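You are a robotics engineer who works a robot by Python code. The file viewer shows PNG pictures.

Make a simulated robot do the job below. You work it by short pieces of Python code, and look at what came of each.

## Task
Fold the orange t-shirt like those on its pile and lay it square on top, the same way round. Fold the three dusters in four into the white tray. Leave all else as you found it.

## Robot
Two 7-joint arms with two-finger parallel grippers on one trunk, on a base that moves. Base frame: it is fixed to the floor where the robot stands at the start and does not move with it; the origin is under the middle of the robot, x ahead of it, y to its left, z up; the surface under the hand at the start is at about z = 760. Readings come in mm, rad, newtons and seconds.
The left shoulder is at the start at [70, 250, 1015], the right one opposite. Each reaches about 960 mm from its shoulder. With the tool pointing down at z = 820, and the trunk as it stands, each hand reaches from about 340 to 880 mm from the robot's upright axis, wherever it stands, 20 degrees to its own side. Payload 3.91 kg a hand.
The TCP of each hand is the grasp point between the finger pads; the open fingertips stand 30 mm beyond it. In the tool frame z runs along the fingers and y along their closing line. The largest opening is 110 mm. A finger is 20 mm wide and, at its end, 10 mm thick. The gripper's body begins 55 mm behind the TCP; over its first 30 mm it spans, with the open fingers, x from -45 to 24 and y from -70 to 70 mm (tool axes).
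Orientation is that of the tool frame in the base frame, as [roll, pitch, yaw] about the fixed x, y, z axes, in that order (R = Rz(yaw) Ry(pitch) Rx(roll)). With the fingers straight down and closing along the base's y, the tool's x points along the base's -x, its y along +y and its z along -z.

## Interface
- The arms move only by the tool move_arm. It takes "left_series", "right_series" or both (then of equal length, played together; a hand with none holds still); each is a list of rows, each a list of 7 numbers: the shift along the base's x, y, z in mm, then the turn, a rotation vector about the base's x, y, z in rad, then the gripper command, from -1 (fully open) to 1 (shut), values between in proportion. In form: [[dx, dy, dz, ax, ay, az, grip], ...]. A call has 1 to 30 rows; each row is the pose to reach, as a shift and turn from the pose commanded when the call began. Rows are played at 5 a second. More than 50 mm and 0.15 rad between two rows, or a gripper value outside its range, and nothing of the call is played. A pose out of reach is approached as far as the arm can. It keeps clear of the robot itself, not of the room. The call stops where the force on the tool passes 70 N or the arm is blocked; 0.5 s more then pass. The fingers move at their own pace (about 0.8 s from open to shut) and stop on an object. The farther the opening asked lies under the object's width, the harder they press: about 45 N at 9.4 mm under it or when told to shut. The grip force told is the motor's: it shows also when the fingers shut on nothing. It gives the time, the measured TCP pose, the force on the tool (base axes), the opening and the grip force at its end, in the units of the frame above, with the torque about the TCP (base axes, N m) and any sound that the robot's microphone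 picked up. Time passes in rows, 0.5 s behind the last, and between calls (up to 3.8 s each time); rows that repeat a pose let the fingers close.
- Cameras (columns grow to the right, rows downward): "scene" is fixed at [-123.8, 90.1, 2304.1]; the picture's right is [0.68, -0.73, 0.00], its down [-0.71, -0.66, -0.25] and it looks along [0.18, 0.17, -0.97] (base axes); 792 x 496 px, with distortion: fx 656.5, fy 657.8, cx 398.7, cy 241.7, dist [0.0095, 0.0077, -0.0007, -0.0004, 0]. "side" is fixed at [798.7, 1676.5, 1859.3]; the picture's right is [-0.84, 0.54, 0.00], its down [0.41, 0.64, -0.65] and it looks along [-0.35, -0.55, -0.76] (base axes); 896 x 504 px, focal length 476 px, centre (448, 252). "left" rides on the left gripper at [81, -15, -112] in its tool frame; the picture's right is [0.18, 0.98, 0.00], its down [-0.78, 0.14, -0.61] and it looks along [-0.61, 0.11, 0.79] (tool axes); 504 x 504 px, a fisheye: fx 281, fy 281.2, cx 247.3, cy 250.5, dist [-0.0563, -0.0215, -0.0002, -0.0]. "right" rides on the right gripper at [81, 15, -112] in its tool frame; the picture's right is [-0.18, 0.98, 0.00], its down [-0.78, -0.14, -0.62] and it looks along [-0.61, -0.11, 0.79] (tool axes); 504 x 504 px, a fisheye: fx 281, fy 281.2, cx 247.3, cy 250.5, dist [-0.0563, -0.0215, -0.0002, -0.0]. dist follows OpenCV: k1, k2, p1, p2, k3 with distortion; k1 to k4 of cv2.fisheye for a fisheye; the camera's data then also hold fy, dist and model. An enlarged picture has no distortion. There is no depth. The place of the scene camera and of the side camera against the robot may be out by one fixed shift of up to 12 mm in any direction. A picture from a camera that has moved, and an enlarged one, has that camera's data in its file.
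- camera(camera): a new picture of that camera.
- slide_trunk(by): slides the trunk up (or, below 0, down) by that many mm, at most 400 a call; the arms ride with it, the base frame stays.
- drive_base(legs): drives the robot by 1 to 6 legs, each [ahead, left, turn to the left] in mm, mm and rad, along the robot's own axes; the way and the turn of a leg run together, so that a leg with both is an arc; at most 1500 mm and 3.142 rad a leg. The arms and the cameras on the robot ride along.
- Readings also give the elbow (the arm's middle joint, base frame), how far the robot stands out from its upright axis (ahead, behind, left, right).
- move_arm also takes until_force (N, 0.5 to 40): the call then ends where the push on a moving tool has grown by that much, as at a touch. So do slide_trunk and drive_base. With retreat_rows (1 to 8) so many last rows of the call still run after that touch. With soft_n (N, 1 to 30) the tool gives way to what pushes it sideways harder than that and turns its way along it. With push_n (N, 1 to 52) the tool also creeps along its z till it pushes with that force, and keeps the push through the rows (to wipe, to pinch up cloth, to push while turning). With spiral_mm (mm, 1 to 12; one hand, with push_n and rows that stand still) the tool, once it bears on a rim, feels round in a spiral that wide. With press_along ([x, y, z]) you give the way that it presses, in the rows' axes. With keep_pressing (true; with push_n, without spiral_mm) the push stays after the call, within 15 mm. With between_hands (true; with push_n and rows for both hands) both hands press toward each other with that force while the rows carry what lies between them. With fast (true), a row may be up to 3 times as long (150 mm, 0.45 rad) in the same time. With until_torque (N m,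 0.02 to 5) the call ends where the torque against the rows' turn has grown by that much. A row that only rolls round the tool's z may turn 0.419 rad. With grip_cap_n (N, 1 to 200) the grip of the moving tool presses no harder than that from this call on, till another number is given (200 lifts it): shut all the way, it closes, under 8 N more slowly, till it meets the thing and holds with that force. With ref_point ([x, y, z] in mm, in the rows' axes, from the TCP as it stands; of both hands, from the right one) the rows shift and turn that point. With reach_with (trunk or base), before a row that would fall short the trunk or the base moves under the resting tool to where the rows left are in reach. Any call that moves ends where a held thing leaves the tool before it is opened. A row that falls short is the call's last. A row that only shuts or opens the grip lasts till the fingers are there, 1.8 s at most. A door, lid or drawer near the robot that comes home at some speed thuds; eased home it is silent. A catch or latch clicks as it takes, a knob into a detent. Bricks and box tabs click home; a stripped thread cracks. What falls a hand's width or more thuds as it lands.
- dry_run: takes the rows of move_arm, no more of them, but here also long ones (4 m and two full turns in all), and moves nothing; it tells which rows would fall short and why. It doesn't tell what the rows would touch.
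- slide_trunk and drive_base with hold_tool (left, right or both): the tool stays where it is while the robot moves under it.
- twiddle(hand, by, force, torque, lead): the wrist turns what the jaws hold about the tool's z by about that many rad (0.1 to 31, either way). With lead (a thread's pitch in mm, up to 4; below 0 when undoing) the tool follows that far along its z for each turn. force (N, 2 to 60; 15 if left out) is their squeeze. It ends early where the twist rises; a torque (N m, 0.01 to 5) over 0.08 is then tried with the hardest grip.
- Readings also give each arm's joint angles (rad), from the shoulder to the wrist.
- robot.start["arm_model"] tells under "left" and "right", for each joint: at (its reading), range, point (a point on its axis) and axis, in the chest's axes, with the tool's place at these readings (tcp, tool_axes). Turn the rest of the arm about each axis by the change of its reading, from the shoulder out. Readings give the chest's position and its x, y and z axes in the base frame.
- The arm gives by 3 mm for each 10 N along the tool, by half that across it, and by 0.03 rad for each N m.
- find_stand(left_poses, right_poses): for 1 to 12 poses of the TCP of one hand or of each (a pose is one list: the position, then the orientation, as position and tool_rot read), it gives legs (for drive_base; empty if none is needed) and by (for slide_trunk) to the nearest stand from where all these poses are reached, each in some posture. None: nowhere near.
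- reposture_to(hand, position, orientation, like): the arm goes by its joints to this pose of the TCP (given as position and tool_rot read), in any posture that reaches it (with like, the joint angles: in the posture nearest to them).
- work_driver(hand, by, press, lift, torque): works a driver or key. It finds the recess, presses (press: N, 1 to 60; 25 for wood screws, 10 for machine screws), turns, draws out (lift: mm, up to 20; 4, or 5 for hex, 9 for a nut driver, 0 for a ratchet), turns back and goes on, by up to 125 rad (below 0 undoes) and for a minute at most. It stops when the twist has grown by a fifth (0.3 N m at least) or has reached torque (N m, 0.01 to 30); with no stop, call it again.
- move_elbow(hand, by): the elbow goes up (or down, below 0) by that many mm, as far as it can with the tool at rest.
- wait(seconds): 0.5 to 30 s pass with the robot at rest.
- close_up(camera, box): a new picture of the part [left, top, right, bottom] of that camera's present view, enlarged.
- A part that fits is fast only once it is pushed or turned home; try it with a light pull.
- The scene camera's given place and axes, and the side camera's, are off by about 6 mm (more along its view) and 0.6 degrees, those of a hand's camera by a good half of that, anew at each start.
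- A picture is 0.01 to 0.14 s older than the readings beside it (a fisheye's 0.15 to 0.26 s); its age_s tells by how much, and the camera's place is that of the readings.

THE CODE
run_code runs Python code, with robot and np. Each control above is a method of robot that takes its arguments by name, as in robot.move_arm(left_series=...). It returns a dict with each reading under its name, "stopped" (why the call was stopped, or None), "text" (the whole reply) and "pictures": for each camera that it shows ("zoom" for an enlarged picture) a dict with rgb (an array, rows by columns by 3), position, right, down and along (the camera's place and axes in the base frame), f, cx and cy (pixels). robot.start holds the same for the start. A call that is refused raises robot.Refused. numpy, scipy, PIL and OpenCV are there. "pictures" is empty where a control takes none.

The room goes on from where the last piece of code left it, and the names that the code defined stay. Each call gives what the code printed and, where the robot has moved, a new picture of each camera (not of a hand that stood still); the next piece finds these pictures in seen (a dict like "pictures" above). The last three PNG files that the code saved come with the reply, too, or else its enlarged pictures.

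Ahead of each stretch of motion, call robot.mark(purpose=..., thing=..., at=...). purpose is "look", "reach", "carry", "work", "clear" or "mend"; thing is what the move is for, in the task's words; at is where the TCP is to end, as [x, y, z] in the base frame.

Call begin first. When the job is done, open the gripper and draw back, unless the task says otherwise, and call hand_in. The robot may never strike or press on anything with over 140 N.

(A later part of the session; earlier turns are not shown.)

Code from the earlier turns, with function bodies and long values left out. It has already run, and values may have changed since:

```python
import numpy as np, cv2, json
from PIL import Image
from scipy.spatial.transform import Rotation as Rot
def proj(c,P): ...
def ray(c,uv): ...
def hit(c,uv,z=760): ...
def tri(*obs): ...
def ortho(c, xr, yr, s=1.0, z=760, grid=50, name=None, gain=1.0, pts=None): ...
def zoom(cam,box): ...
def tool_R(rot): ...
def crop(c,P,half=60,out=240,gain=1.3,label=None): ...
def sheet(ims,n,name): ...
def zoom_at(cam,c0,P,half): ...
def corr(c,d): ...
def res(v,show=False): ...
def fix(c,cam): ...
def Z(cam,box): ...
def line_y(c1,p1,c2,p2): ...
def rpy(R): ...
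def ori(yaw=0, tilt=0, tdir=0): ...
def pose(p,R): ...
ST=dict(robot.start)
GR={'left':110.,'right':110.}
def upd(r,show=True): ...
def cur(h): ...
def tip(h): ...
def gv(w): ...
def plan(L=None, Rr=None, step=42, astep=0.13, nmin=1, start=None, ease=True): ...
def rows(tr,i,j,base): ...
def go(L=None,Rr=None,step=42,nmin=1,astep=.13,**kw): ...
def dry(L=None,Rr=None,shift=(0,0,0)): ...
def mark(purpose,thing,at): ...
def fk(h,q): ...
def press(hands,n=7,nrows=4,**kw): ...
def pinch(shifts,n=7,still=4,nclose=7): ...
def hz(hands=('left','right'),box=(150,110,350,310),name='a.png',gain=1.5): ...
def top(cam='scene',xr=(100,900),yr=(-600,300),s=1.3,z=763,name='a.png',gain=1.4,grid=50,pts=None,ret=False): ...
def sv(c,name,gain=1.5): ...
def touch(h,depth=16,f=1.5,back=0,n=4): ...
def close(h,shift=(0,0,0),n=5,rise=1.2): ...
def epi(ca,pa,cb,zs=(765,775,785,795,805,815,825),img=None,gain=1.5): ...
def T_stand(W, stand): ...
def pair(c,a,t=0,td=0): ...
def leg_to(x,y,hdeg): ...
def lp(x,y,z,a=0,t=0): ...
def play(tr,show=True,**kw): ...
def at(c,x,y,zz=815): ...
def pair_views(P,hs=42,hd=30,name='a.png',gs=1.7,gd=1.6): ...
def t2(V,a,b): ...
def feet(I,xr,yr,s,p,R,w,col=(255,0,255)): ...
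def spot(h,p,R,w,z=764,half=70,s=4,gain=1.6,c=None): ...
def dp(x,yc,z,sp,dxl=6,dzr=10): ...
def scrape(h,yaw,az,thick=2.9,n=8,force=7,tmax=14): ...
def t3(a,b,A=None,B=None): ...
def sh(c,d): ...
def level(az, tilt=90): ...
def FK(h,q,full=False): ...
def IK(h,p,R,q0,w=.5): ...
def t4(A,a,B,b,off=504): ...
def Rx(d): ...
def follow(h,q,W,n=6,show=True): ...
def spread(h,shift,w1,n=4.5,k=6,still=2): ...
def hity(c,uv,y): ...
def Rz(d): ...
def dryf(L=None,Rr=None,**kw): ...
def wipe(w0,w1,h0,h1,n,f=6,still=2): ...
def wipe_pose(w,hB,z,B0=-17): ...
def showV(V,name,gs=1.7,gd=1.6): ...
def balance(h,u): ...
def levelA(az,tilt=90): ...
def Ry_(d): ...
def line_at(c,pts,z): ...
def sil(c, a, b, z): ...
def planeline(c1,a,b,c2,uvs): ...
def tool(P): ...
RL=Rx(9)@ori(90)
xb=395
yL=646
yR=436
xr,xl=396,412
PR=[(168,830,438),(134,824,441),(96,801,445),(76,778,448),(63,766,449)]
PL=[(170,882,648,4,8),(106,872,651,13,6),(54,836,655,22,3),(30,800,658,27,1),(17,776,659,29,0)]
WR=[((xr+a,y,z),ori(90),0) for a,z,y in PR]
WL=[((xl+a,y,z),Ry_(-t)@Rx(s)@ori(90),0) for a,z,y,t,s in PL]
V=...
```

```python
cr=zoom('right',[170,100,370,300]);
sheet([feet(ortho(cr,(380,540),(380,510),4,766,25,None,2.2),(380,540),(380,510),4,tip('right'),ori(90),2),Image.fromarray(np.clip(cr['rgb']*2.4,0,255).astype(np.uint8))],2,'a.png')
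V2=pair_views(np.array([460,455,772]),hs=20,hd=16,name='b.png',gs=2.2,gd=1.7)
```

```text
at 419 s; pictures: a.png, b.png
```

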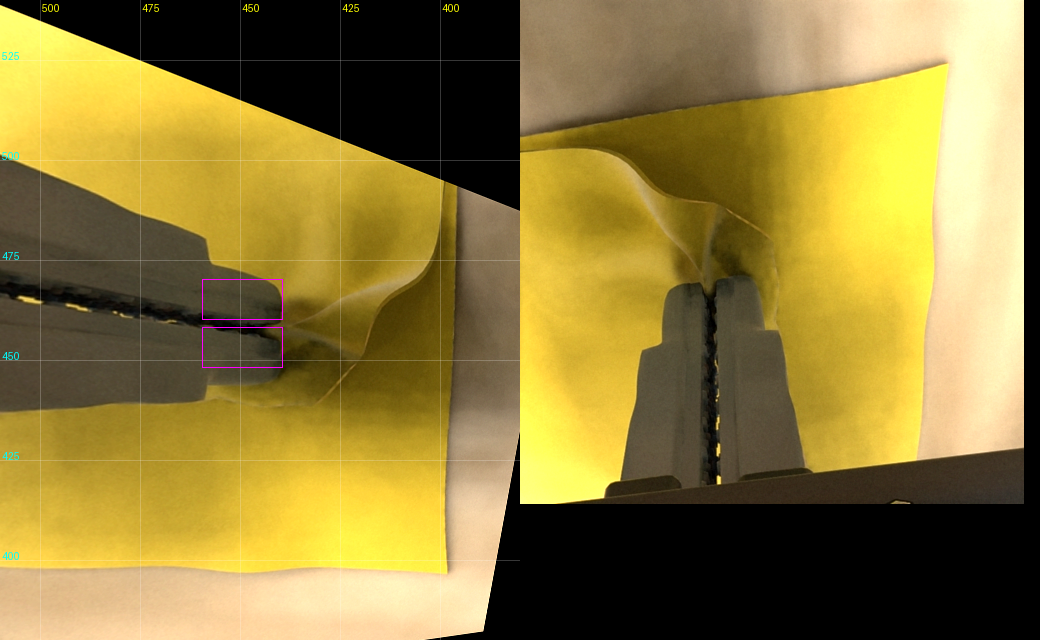

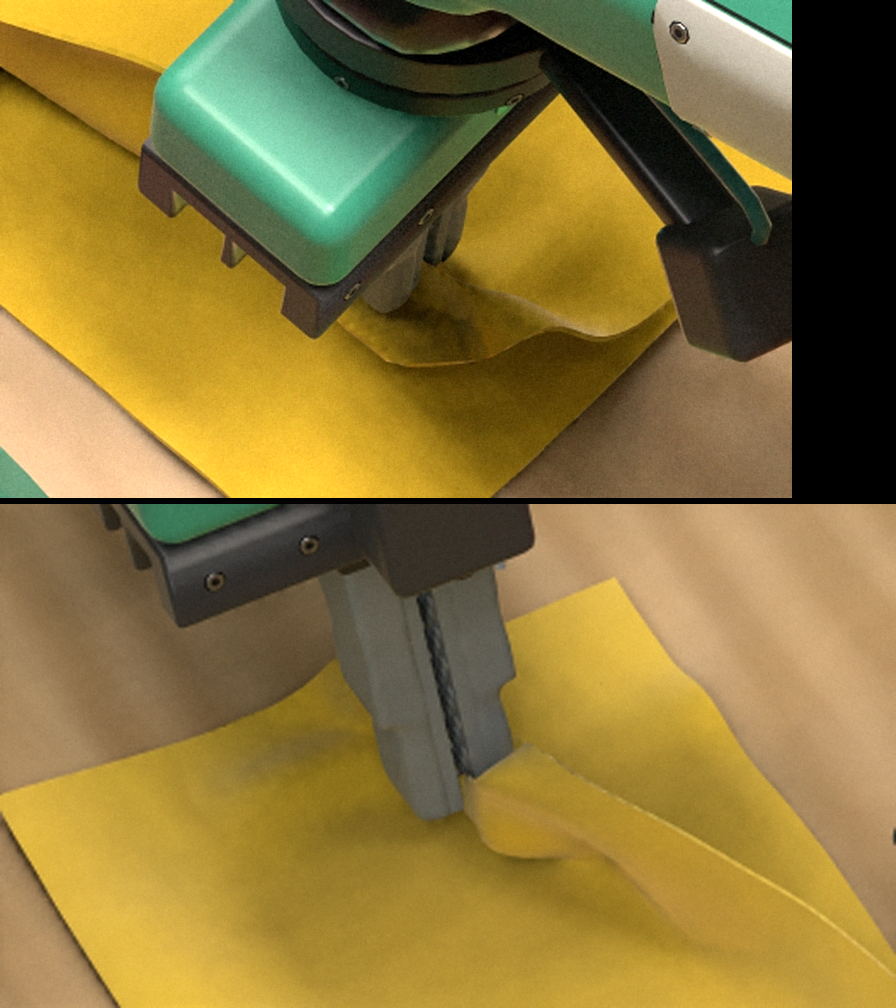

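```python
Rl=cur('left')[1];tl=tip('left')
AZ=-148;u=np.array([np.cos(np.radians(AZ)),np.sin(np.radians(AZ)),0])
def wp(w,hB,z,A):   # A: inner face of the pinning finger
    t=np.degrees(np.arctan2(hB,w+10));c=u*np.cos(np.radians(t))+np.array([0,0,1])*np.sin(np.radians(t))
    return (np.array([A[0],A[1],z])-10*u+c*(10+w/2),ori(270+AZ,t,AZ),w)
def wipe2(h,w0,w1,h0,h1,n,f=6,still=2):
    ref=wp(w0,h0,0,(0,0));p0=ref[0]-30*ref[1][:,2];rs=[[0,0,0,0,0,0,gv(GR[h])]]*still
    for k in range(1,n+1):
        w=w0+(w1-w0)*k/n;P=wp(w,h0+(h1-h0)*k/n,0,(0,0))
        rs.append([*map(float,P[0]-30*P[1][:,2]-p0),*map(float,Rot.from_matrix(P[1]@ref[1].T).as_rotvec()),gv(w)])
    GR[h]=float(w1)
    r=upd(robot.move_arm(**{h+'_series':rs+[rs[-1]]},push_n=f,press_along=[0,0,-1]));balance(h,u);return r
mark('work','yellow duster',[437,436,762])
P=wp(2,0,766,(459,448))
go([(tl+[-1,0,0],Rl,12),(tl+[-16,2,20],Rl,16)],[(tip('right'),ori(105),0),(P[0],P[1],0)],nmin=5)
touch('right',9,2.5,n=2)
wipe2('right',2,24,0,0.2,4,f=6,still=1)
cr=zoom('right',[150,100,370,320]);sv(cr,'a.png',2.2)
V2=pair_views(np.array([450,450,772]),hs=24,hd=20,name='b.png',gs=2.2,gd=1.7)
```

```text
t 420.3 stopped None
  left tip [414.2 661.5 796.9] F [ 0.1 -0.2 -0.3] open 15.8 gf 0.0 q [ 0.61  1.58 -1.41  2.28 -2.76  0.73 -0.3 ]
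  right tip [458.6 447.1 765.3] F [ 2.3 -6.9 -1.3] open 2.2 gf 45.1 q [ 1.31 -0.24 -1.92  1.32  1.38 -1.24 -0.48]
   left joints allow a turn about the tool's z of: [2.618, -3.316] | right joints allow a turn about the tool's z of: [3.84, -2.443]
t 421.4 stopped stopped in row 2 (right hand): the force on the tool changed by as much as was asked; the commanded pose now lies on the row's line, as far along as the tool got
  left tip [414.2 661.5 796.8] F [ 0.  -0.1 -0.1] open 15.8 gf 0.0 q [ 0.61  1.58 -1.41  2.28 -2.75  0.73 -0.3 ]
  right tip [458.5 447.5 763.8] F [0.1 0.  0.7] open 2.2 gf 45.2 q [ 1.3  -0.24 -1.92  1.31  1.38 -1.24 -0.49]
   right joints allow a turn about the tool's z of: [3.84, -2.443] | stopped in row 2 (right hand): the force on the tool changed by as much as was asked; the commanded pose now lies on the row's line, as far along as the tool got
t 422.9 stopped None
  left tip [414.  661.6 797.1] F [-0.1  0.   0.1] open 15.8 gf 0.1 q [ 0.61  1.58 -1.41  2.28 -2.75  0.73 -0.3 ]
  right tip [449.6 441.6 761.7] F [1.4 0.9 6.7] open 24.1 gf 0.2 q [ 1.3  -0.23 -1.92  1.35  1.36 -1.24 -0.47]
   right joints allow a turn about the tool's z of: [3.84, -2.443]
load centre 22.8 of 17.0 F [1.4 0.9 6.7] T [-0.05, 0.09, 0.01]
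at 423 s; pictures: scene, right, left, side, a.png, b.png
```

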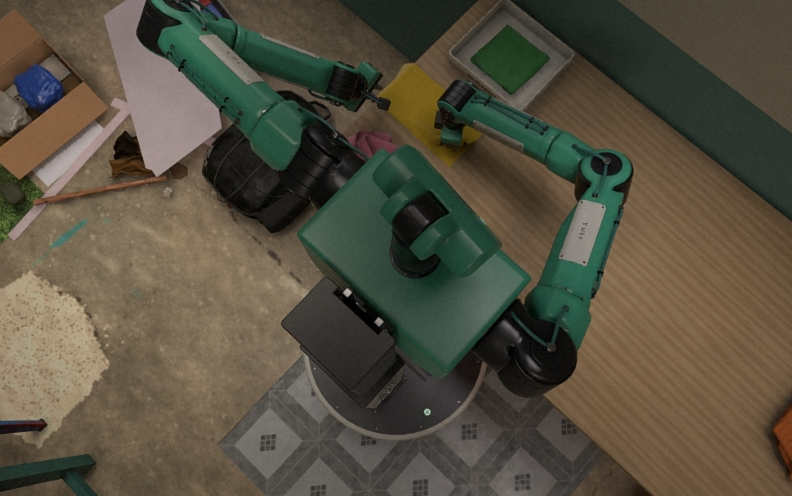

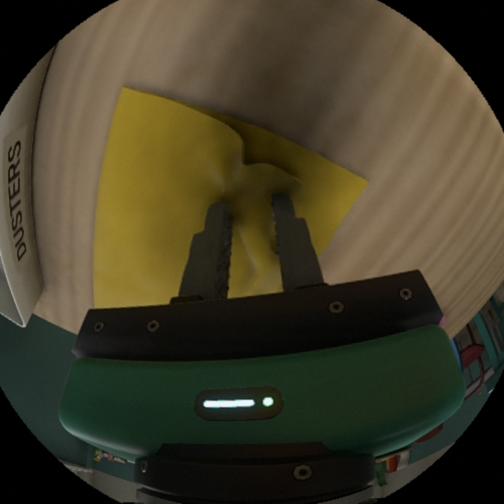

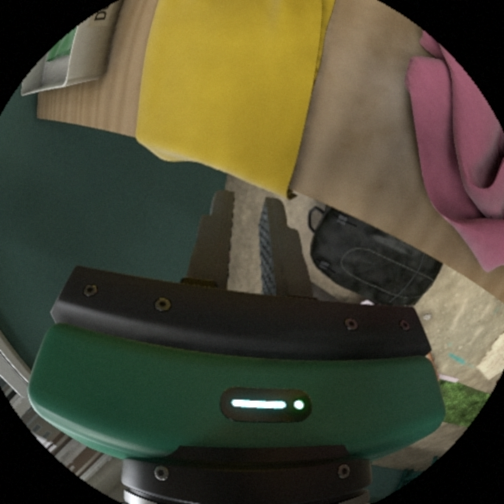

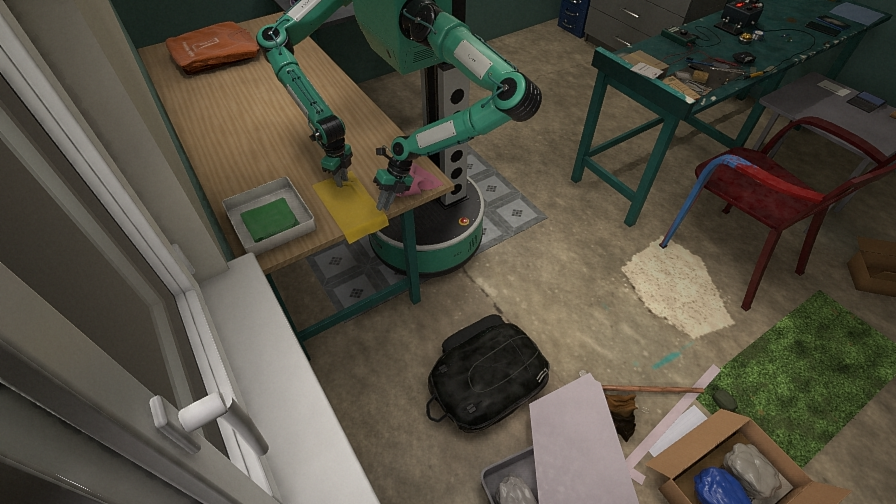

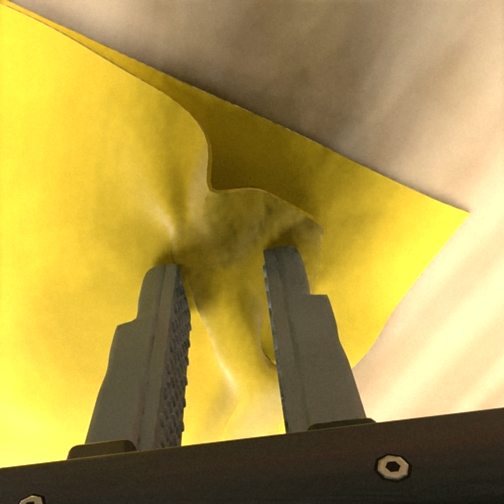

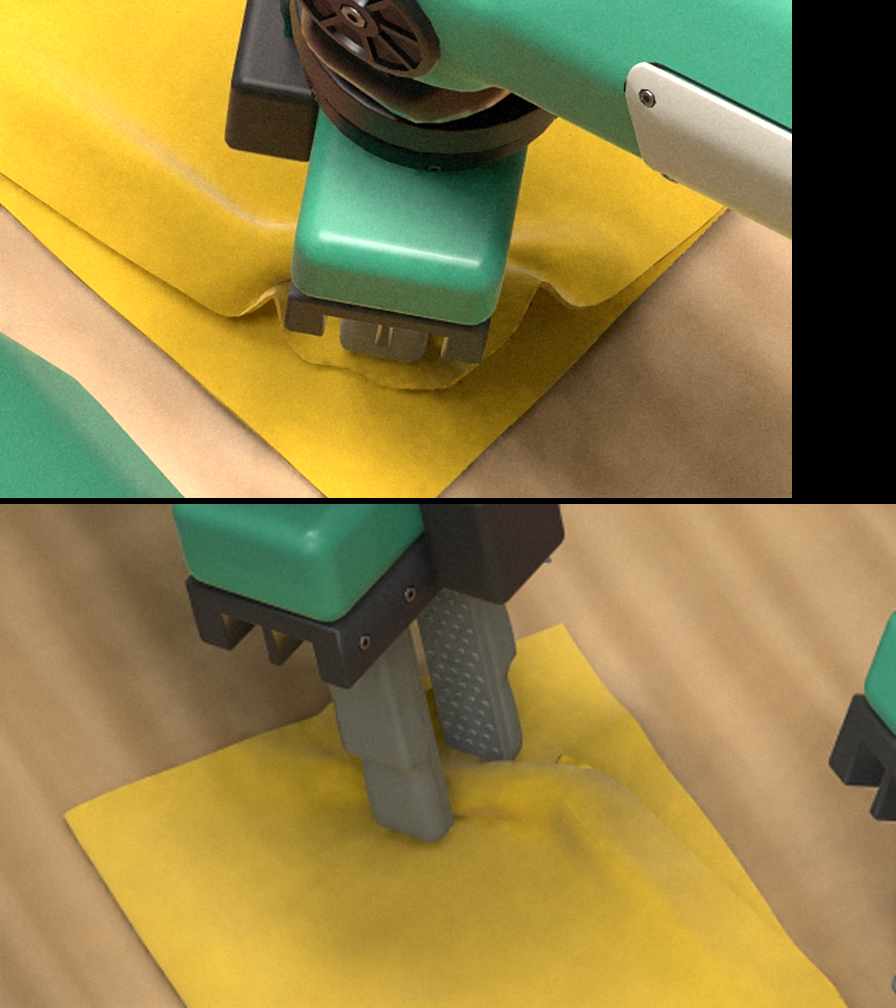

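```python
print('bottom corner',hit(cr,(468,212),762).round(),'top corner',hit(cr,(322,228),766).round())
wipe2('right',24,26,0.2,1.3,2,f=6,still=0)
```

```text
bottom corner [392. 393. 762.] top corner [430. 411. 766.]
t 424.4 stopped None
  left tip [414.  661.4 797. ] F [-0.2  0.2  0.2] open 15.8 gf 0.1 q [ 0.61  1.58 -1.41  2.28 -2.75  0.73 -0.3 ]
  right tip [449.  441.1 761.6] F [0.8 0.3 5. ] open 25.9 gf 0.5 q [ 1.3  -0.24 -1.92  1.32  1.4  -1.26 -0.49]
   right joints allow a turn about the tool's z of: [3.84, -2.443]
load centre 1.6 of 18.0 F [0.8 0.3 5. ] T [0.0, -0.02, -0.01]
at 424 s; pictures: scene, side
```

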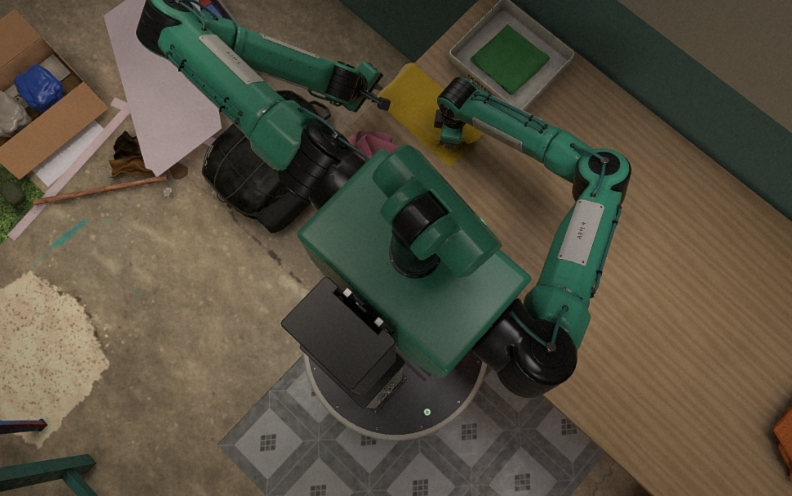

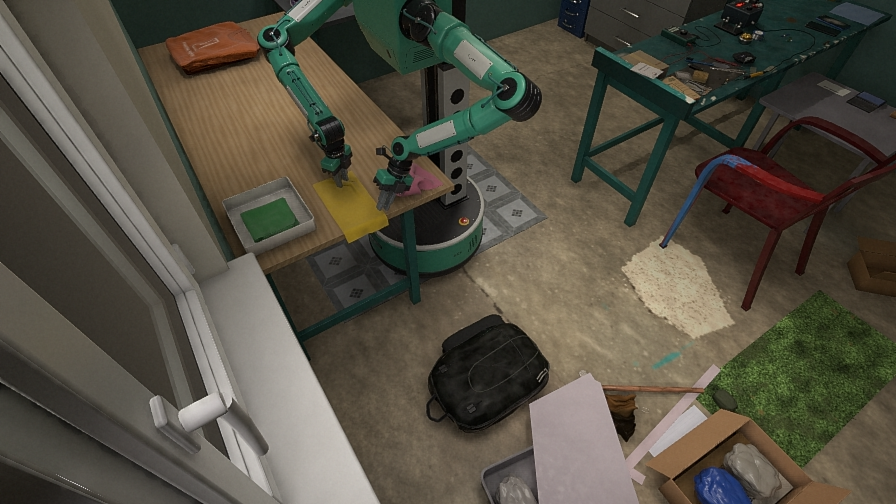

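```python
wipe2('right',26,56,1.3,1.9,5,f=6,still=0)
p=tip('right')
mark('clear','yellow duster',[400,250,900])
go(None,[(p+[0,0,30],None,56),((425,370,860),ori(100),45),((400,270,900),ori(60),36)])
top('scene',(360,640),(370,730),2.4,z=763,name='a.png',gain=1.8,grid=25)
V2=pair_views(np.array([470,550,765]),hs=58,hd=52,name='b.png',gs=2.0,gd=1.7)
```

```text
t 425.8 stopped None
  left tip [414.1 661.4 797. ] F [ 0.1  0.1 -0.1] open 15.8 gf 0.2 q [ 0.61  1.58 -1.41  2.28 -2.75  0.73 -0.3 ]
  right tip [437.  433.6 761.4] F [1.1 1.8 7.2] open 56.5 gf 0.7 q [ 1.3  -0.22 -1.92  1.39  1.36 -1.25 -0.44]
   right joints allow a turn about the tool's z of: [3.84, -2.443]
load centre -21.3 of 33.0 F [1.1 1.8 7.2] T [0.06, -0.21, 0.02]
t 428.7 stopped None
  left tip [414.1 661.4 797.1] F [ 0.1 -0.6  0. ] open 15.8 gf 0.1 q [ 0.61  1.58 -1.41  2.27 -2.75  0.73 -0.3 ]
  right tip [398.4 269.3 897.9] F [-0.5  2.6  0.6] open 36.0 gf 0.0 q [ 1.47  0.22 -1.76  2.06  1.39 -1.43  0.82]
   right joints allow a turn about the tool's z of: [2.269, -3.84]
at 429 s; pictures: scene, right, side, a.png, b.png
```

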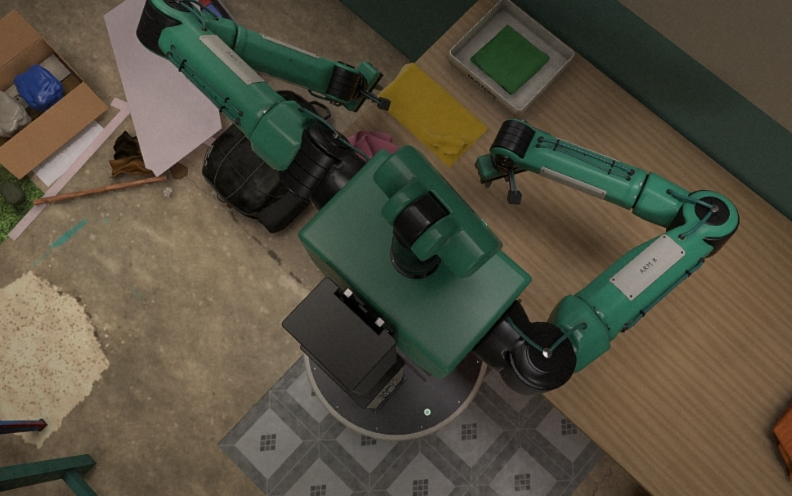

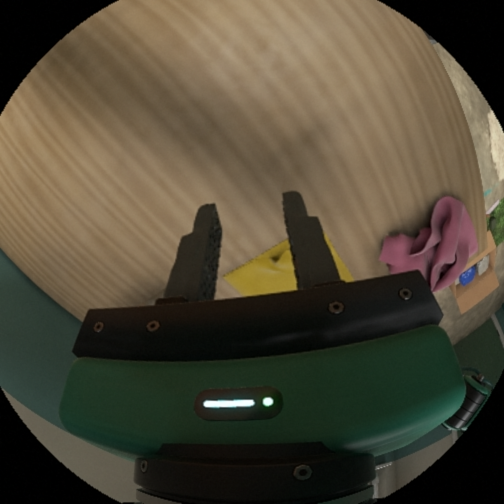

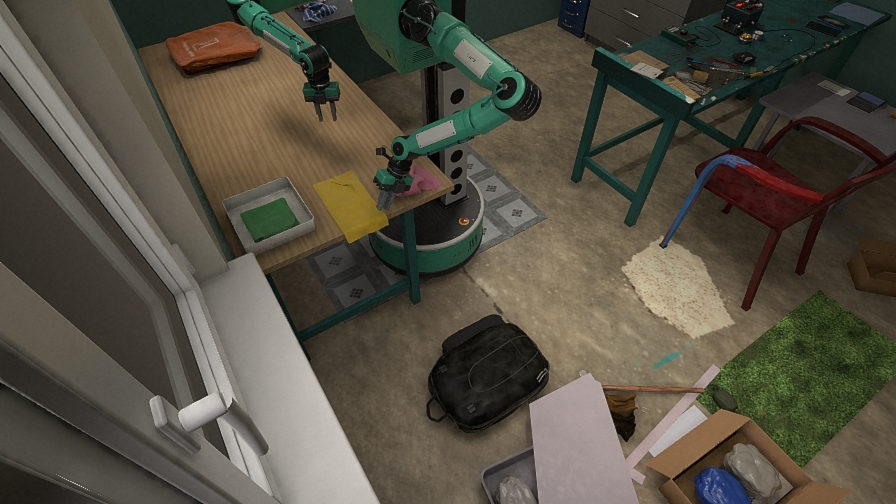

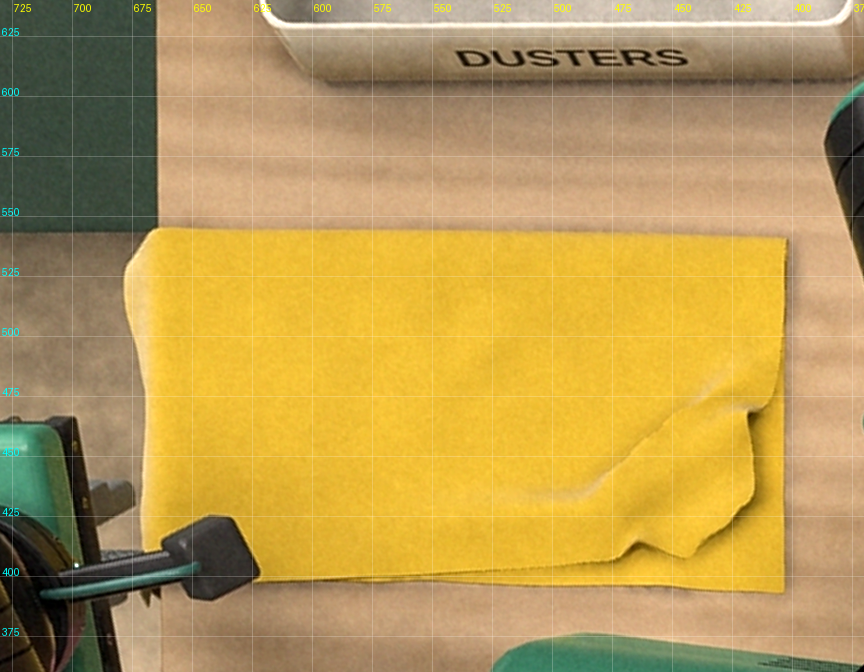

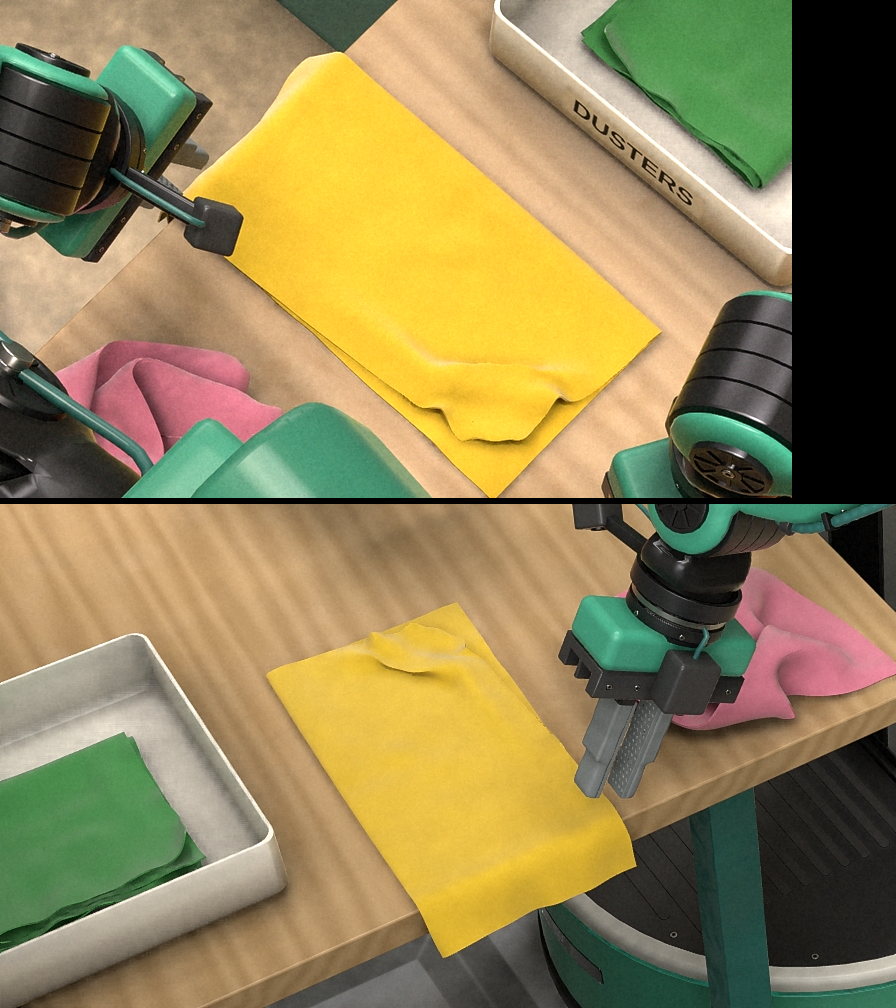

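```python
V3=pair_views(np.array([435,440,768]),hs=14,hd=12,name='b.png',gs=1.9,gd=1.7)
cr=zoom('right',[230,200,350,310]);sv(cr,'a.png',1.8)
```

```text
at 429 s; pictures: b.png, a.png
```

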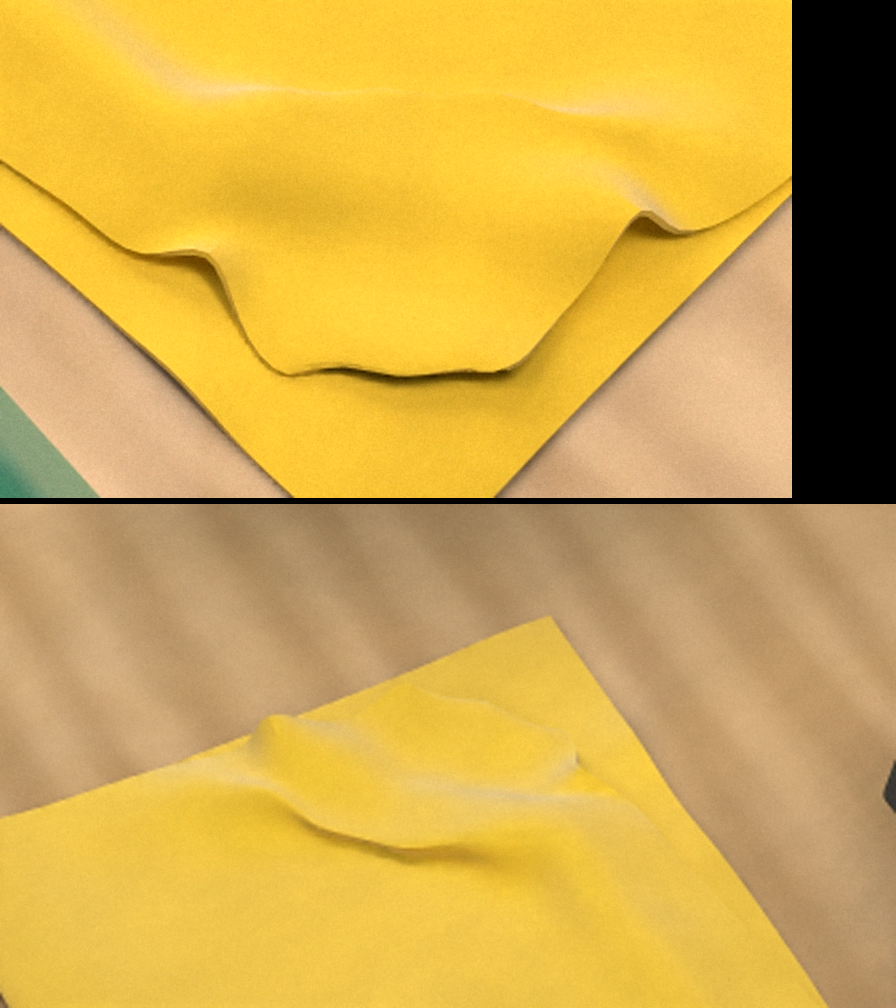

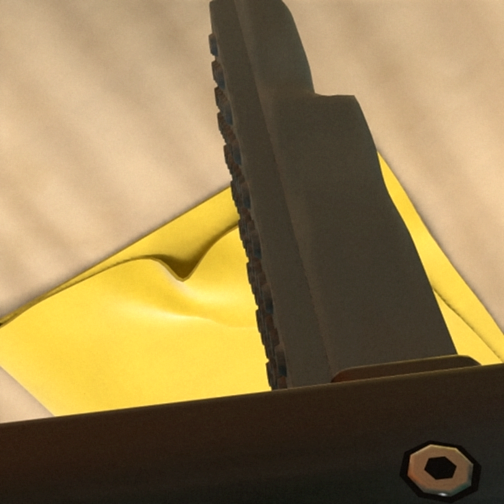

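```python
Rg=ori(197,90,-73);pre=np.array([442,728,745.])
WL=[((412,700,825),ori(120,22,-35),30),((425,740,805),ori(165,55,-68),55),(pre,Rg,70)]
follow('left',np.array(ST['left_joint angles']),WL,n=8)
if dryf(WL):
    mark('reach','yellow duster',list(pre))
    go(WL)
    cl=zoom('left',[100,20,400,320]);sv(cl,'a.png',1.3)
    V2=pair_views(np.array([465,690,750]),hs=30,hd=28,name='b.png',gs=2.0,gd=1.7)
```

```text
[412. 700. 825.] [ 0.66  1.69 -1.32  2.11 -1.78  0.59 -0.59] 0.0 [  72.  878. 1243.]
    [425. 740. 805.] [ 0.68  1.56 -1.49  1.54 -0.23  0.92 -1.26] 0.0 [ 103.  878. 1199.]
    [442. 728. 745.] [ 0.52  1.09 -1.51  0.84  0.22  1.66 -0.96] 0.0 [ 188.  825. 1043.]
26 every row is in reach
t 434.4 stopped None
  left tip [441.6 728.2 744.6] F [ 0.3 -0.1  0.2] open 69.8 gf 0.0 q [ 0.52  1.11 -1.52  0.86  0.22  1.65 -0.97]
  right tip [398.6 269.7 897.9] F [-0.7  2.4  0.6] open 36.0 gf 0.0 q [ 1.47  0.22 -1.76  2.06  1.39 -1.43  0.82]
   left joints allow a turn about the tool's z of: [2.094, -4.189]
at 434 s; pictures: scene, left, side, a.png, b.png
```

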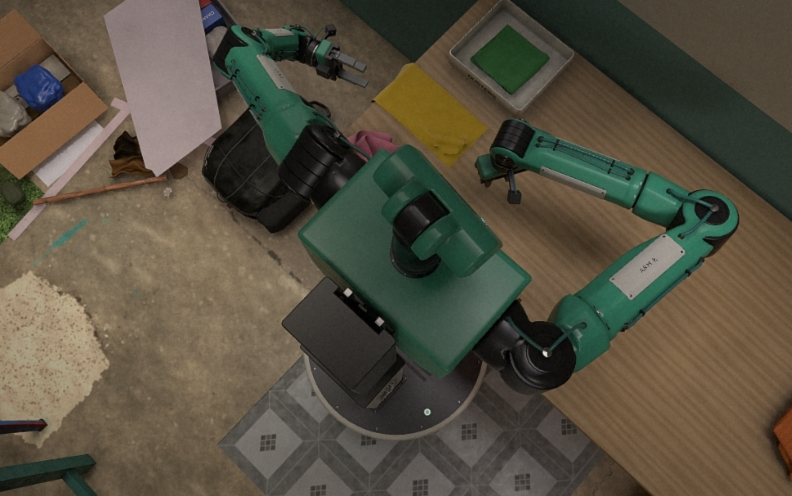

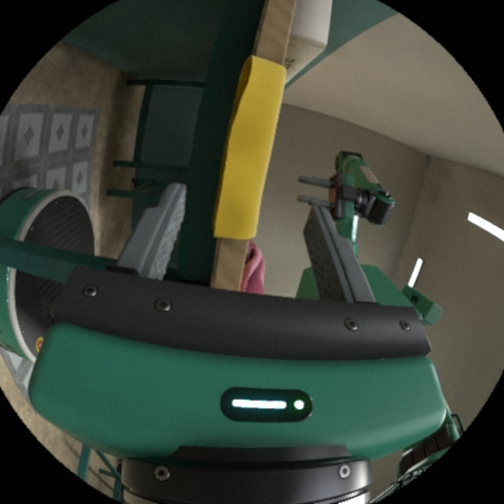

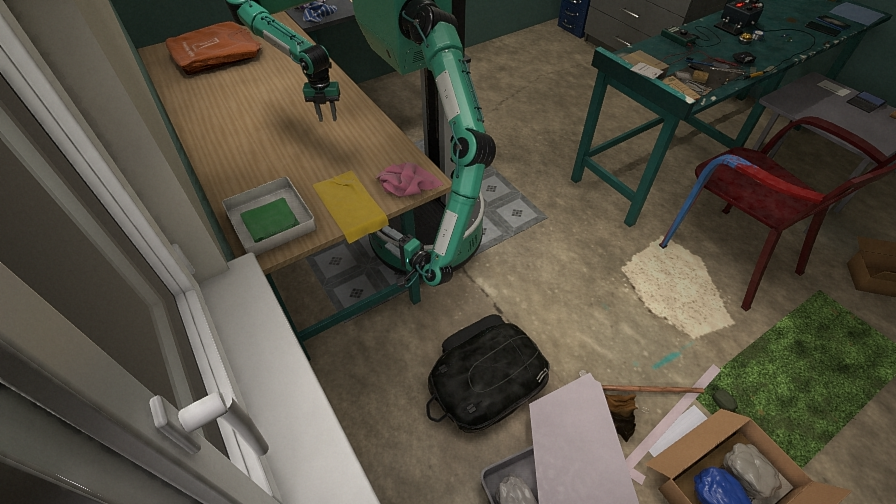

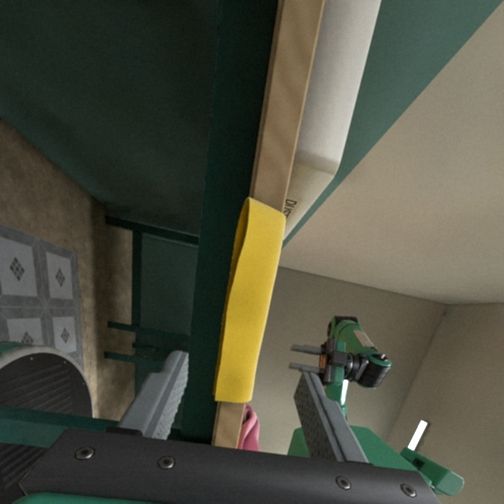

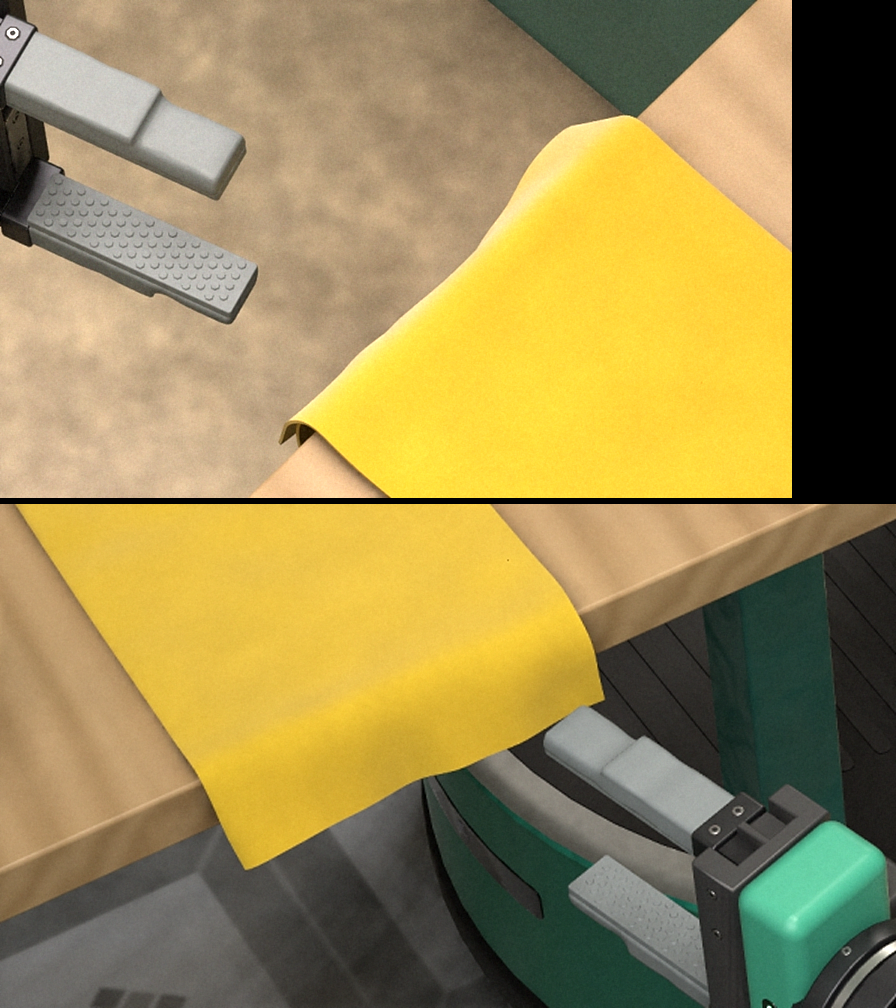

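```python
print('top corner',t2(V2,(280,443),(605,699)),'fold',hit(V2[1],(246,868-504),728).round())
cl=zoom('left',[190,90,300,250]);sv(cl,'a.png',1.5)
print([hit(V2[0],(299,445),z).round(1) for z in(722,728,734)])
for uv in[(500,757),(450,773),(420,779)]: print([hit(V2[1],(uv[0],uv[1]-504),z).round() for z in(722,728)])
```

```text
top corner (array([398.1, 678.5, 733.1]), 1.2) fold [541. 676. 728.]
[array([404.2, 678.3, 722. ]), array([402.3, 676.1, 728. ]), array([400.3, 673.8, 734. ])]
[array([440., 673., 722.]), array([442., 678., 728.])]
[array([459., 670., 722.]), array([461., 675., 728.])]
[array([469., 666., 722.]), array([471., 672., 728.])]
at 434 s; pictures: a.png
```

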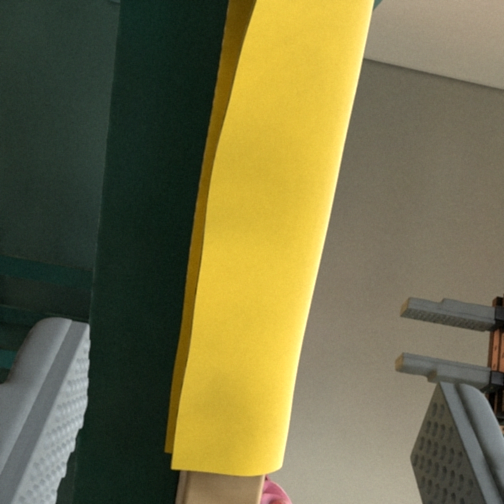

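```python
for n,uv,y in [('table bot',(178,480),666),('table top',(265,480),666),('bot corner',(165,452),675),('top corner',(172,468),679),('bot mid',(185,300),672),('top mid',(196,300),677),('bot mid2',(203,160),672),('top mid2',(215,160),677)]:
    print(n,hity(cl,uv,y))
```

```text
table bot [400.3 666.  729.4]
table top [404.4 666.  756.4]
bot corner [411.6 675.  724.5]
top corner [408.3 679.  727.2]
bot mid [455.6 672.  724.4]
top mid [456.6 677.  727.5]
bot mid2 [491.7 672.  724.3]
top mid2 [492.  677.  727.5]
at 434 s; pictures: none, as the robot has not moved
```

```python
mark('reach','yellow duster',[462,682,765])
go([((452,698,750),Rg,70),((464,655,752),Rg,70)],step=22)
cl=zoom('left',[150,110,330,290]);sv(cl,'a.png',1.4)
V2=pair_views(np.array([460,675,745]),hs=22,hd=20,name='b.png',gs=2.0,gd=1.7)
```

```text
t 435.8 stopped None
  left tip [464.3 654.8 752. ] F [-0.2 -0.4  1.2] open 69.8 gf 0.0 q [ 0.57  1.14 -1.53  1.11  0.23  1.43 -0.99]
  right tip [398.8 269.8 897.9] F [-0.9  2.3  0.8] open 36.0 gf 0.1 q [ 1.47  0.22 -1.76  2.06  1.39 -1.43  0.82]
   left joints allow a turn about the tool's z of: [2.094, -4.189]
at 436 s; pictures: scene, left, side, a.png, b.png
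```

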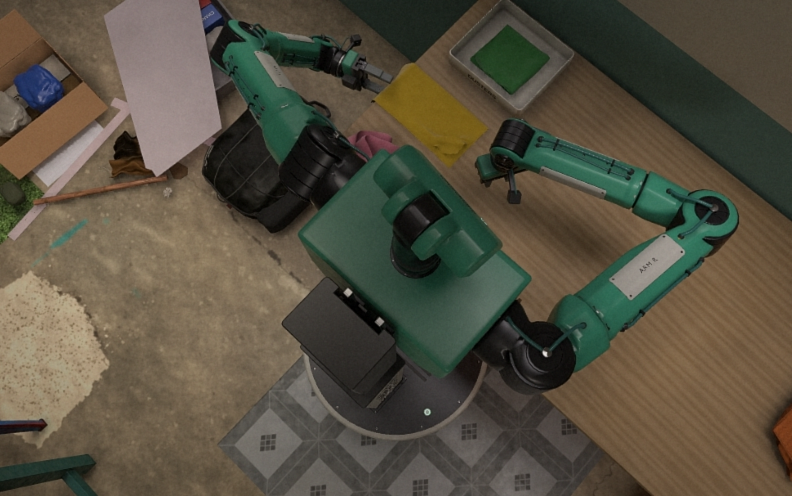

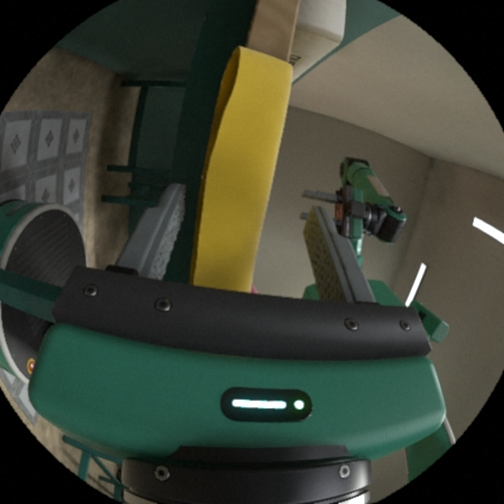

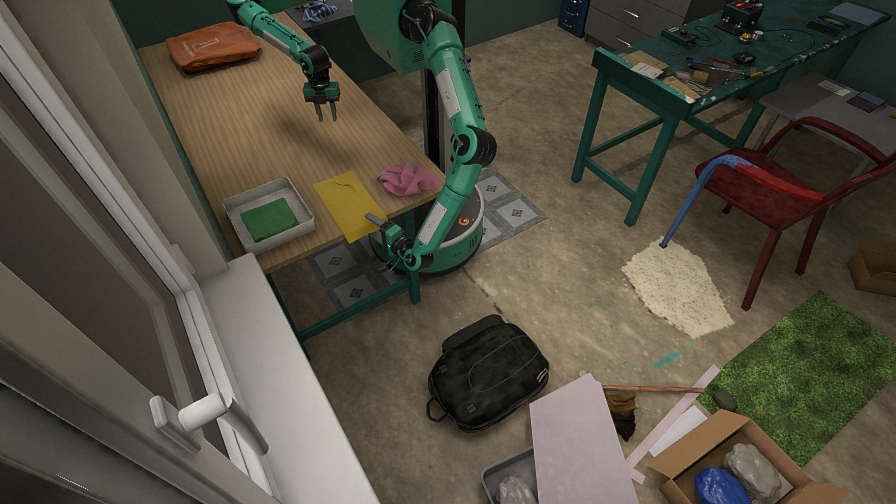

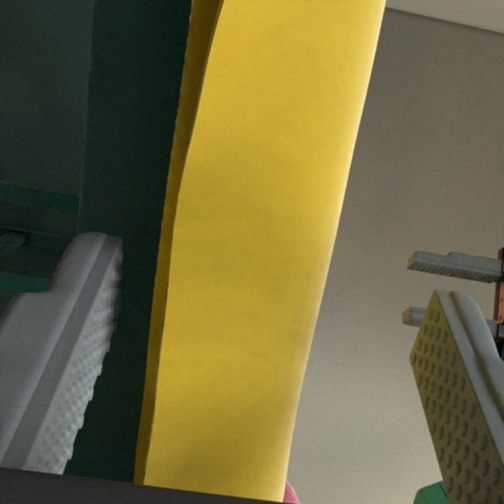

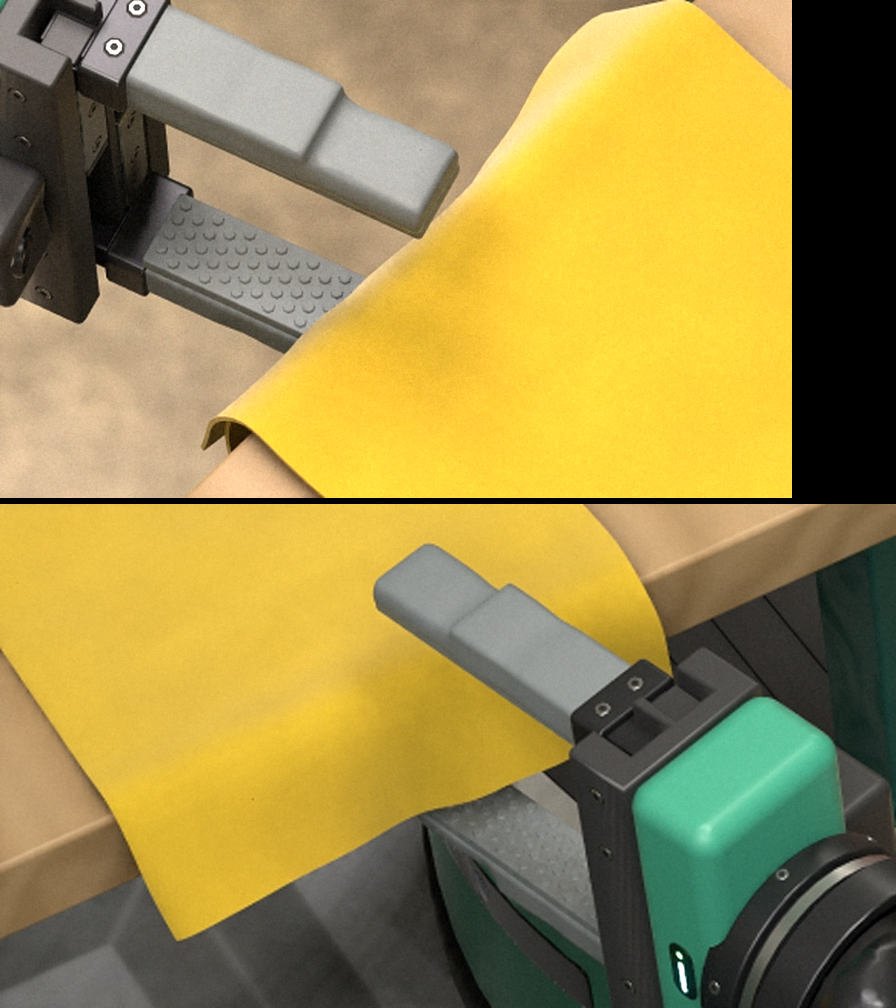

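```python
def sc(y,zl,zu,x=463): return ((x,y,(zl+zu)/2),Rg,zu-zl)
W=[sc(653,728,787),sc(659,730.5,786),sc(668,732,784),sc(672,738,782),sc(676,747,779),sc(677,758,773)]
go(W,nmin=11)
cl=zoom('left',[150,110,350,310]);sv(cl,'a.png',1.4)
V2=pair_views(np.array([460,680,755]),hs=24,hd=22,name='b.png',gs=2.0,gd=1.7)
```

```text
t 438.4 stopped None
  left tip [463.  677.3 765.4] F [ 0.  -0.5  0.4] open 14.8 gf 0.1 q [ 0.58  1.17 -1.52  1.09  0.21  1.47 -0.95]
  right tip [398.8 269.7 897.7] F [-0.7  2.5  0.6] open 36.0 gf 0.0 q [ 1.47  0.22 -1.76  2.06  1.39 -1.43  0.82]
   left joints allow a turn about the tool's z of: [2.269, -4.189]
at 438 s; pictures: scene, left, side, a.png, b.png
```

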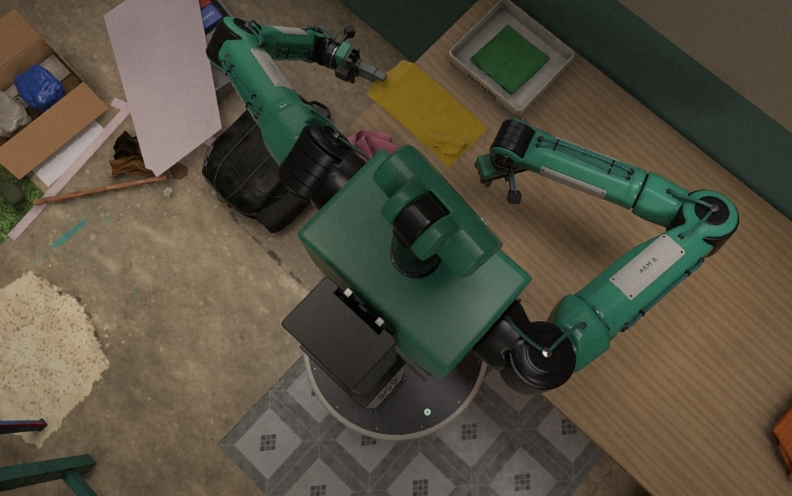

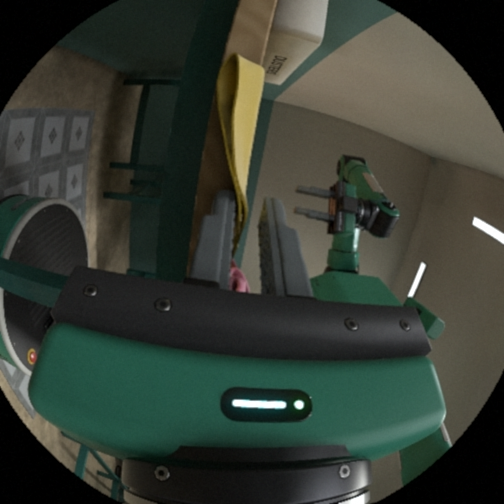

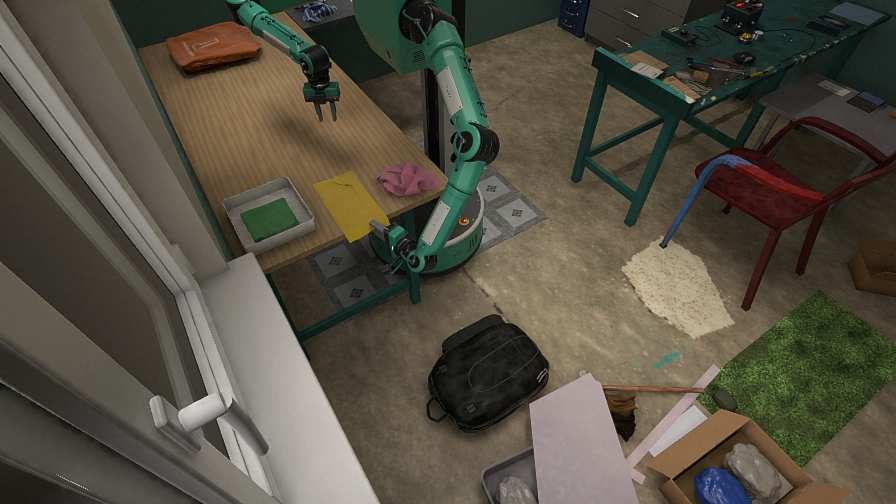

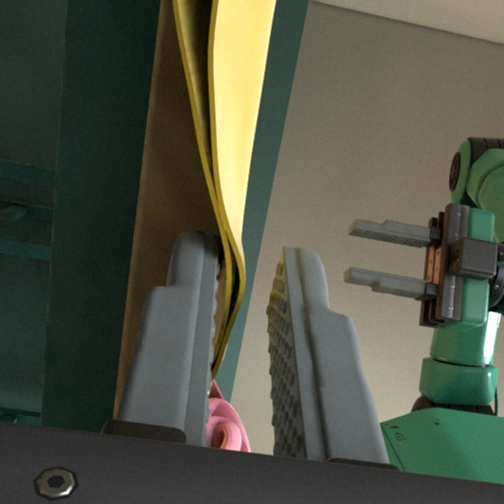

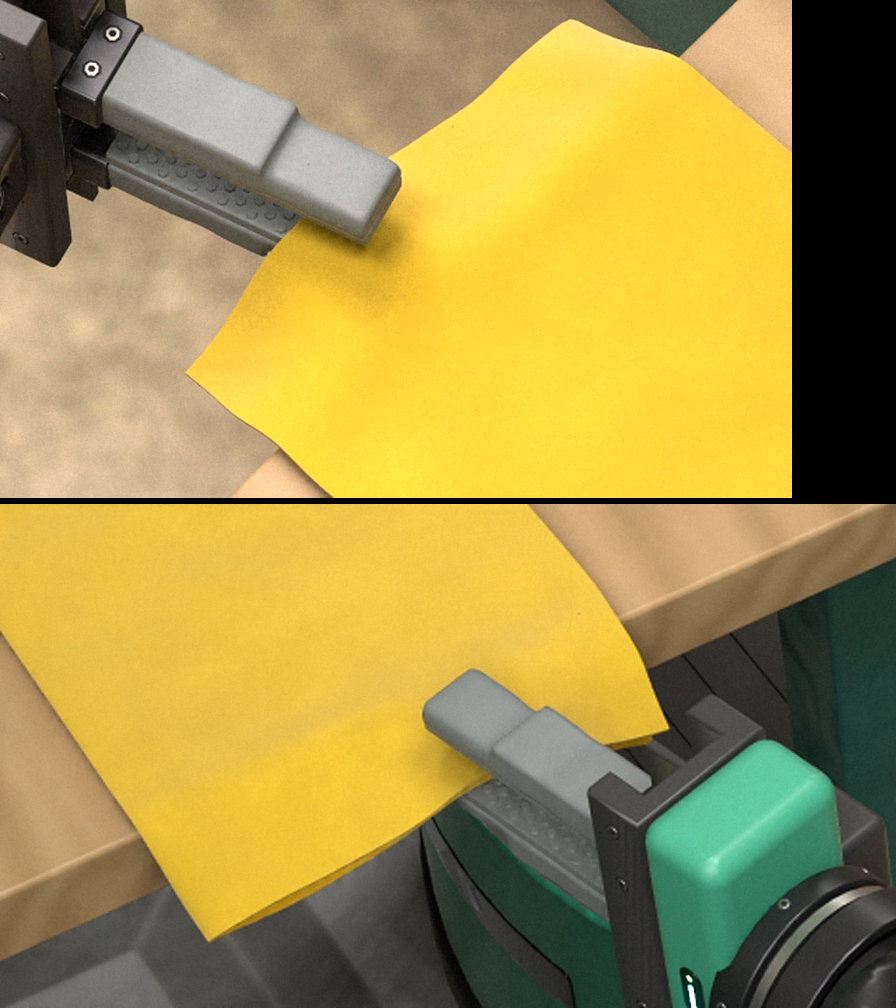

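```python
r=close('left',shift=(0,0,0),n=2,rise=0)
Rs=Rz(1)@Rg
WL=[((462,657,830),Rx(22)@Rg,0),((461,592,915),Rx(52)@Rs,0),((461,510,1005),Rx(78)@Rs,0),((490,485,1080),Rx(88)@Rs,0),((600,515,1108),Rx(90)@Rs,0),((708,555,1100),Rx(90)@Rs,0)]
if 2<ST['left_opening']<5 and dryf(WL,step=28):
    mark('carry','yellow duster',[708,555,1100])
    go(WL,step=28)
```

```text
t 439.6 stopped None
  left tip [462.8 677.3 765.6] F [-0.1 -0.3  0.3] open 2.5 gf 44.8 q [ 0.58  1.17 -1.52  1.09  0.21  1.47 -0.95]
  right tip [398.8 269.8 897.7] F [-0.8  2.7  0.6] open 36.0 gf 0.0 q [ 1.47  0.22 -1.76  2.06  1.39 -1.43  0.82]
   left joints allow a turn about the tool's z of: [2.269, -4.189]
30 every row is in reach
t 446.2 stopped None
  left tip [ 708.1  555.2 1099.8] F [ 0.2 -0.2 -0.3] open 2.5 gf 44.6 q [ 1.44  0.86 -1.13  1.63 -1.85  1.66  0.68]
  right tip [398.7 269.8 897.8] F [-0.7  2.6  0.7] open 36.0 gf 0.0 q [ 1.47  0.22 -1.76  2.06  1.39 -1.43  0.83]
   left joints allow a turn about the tool's z of: [3.665, -2.443]
at 446 s; pictures: scene, left, side
```

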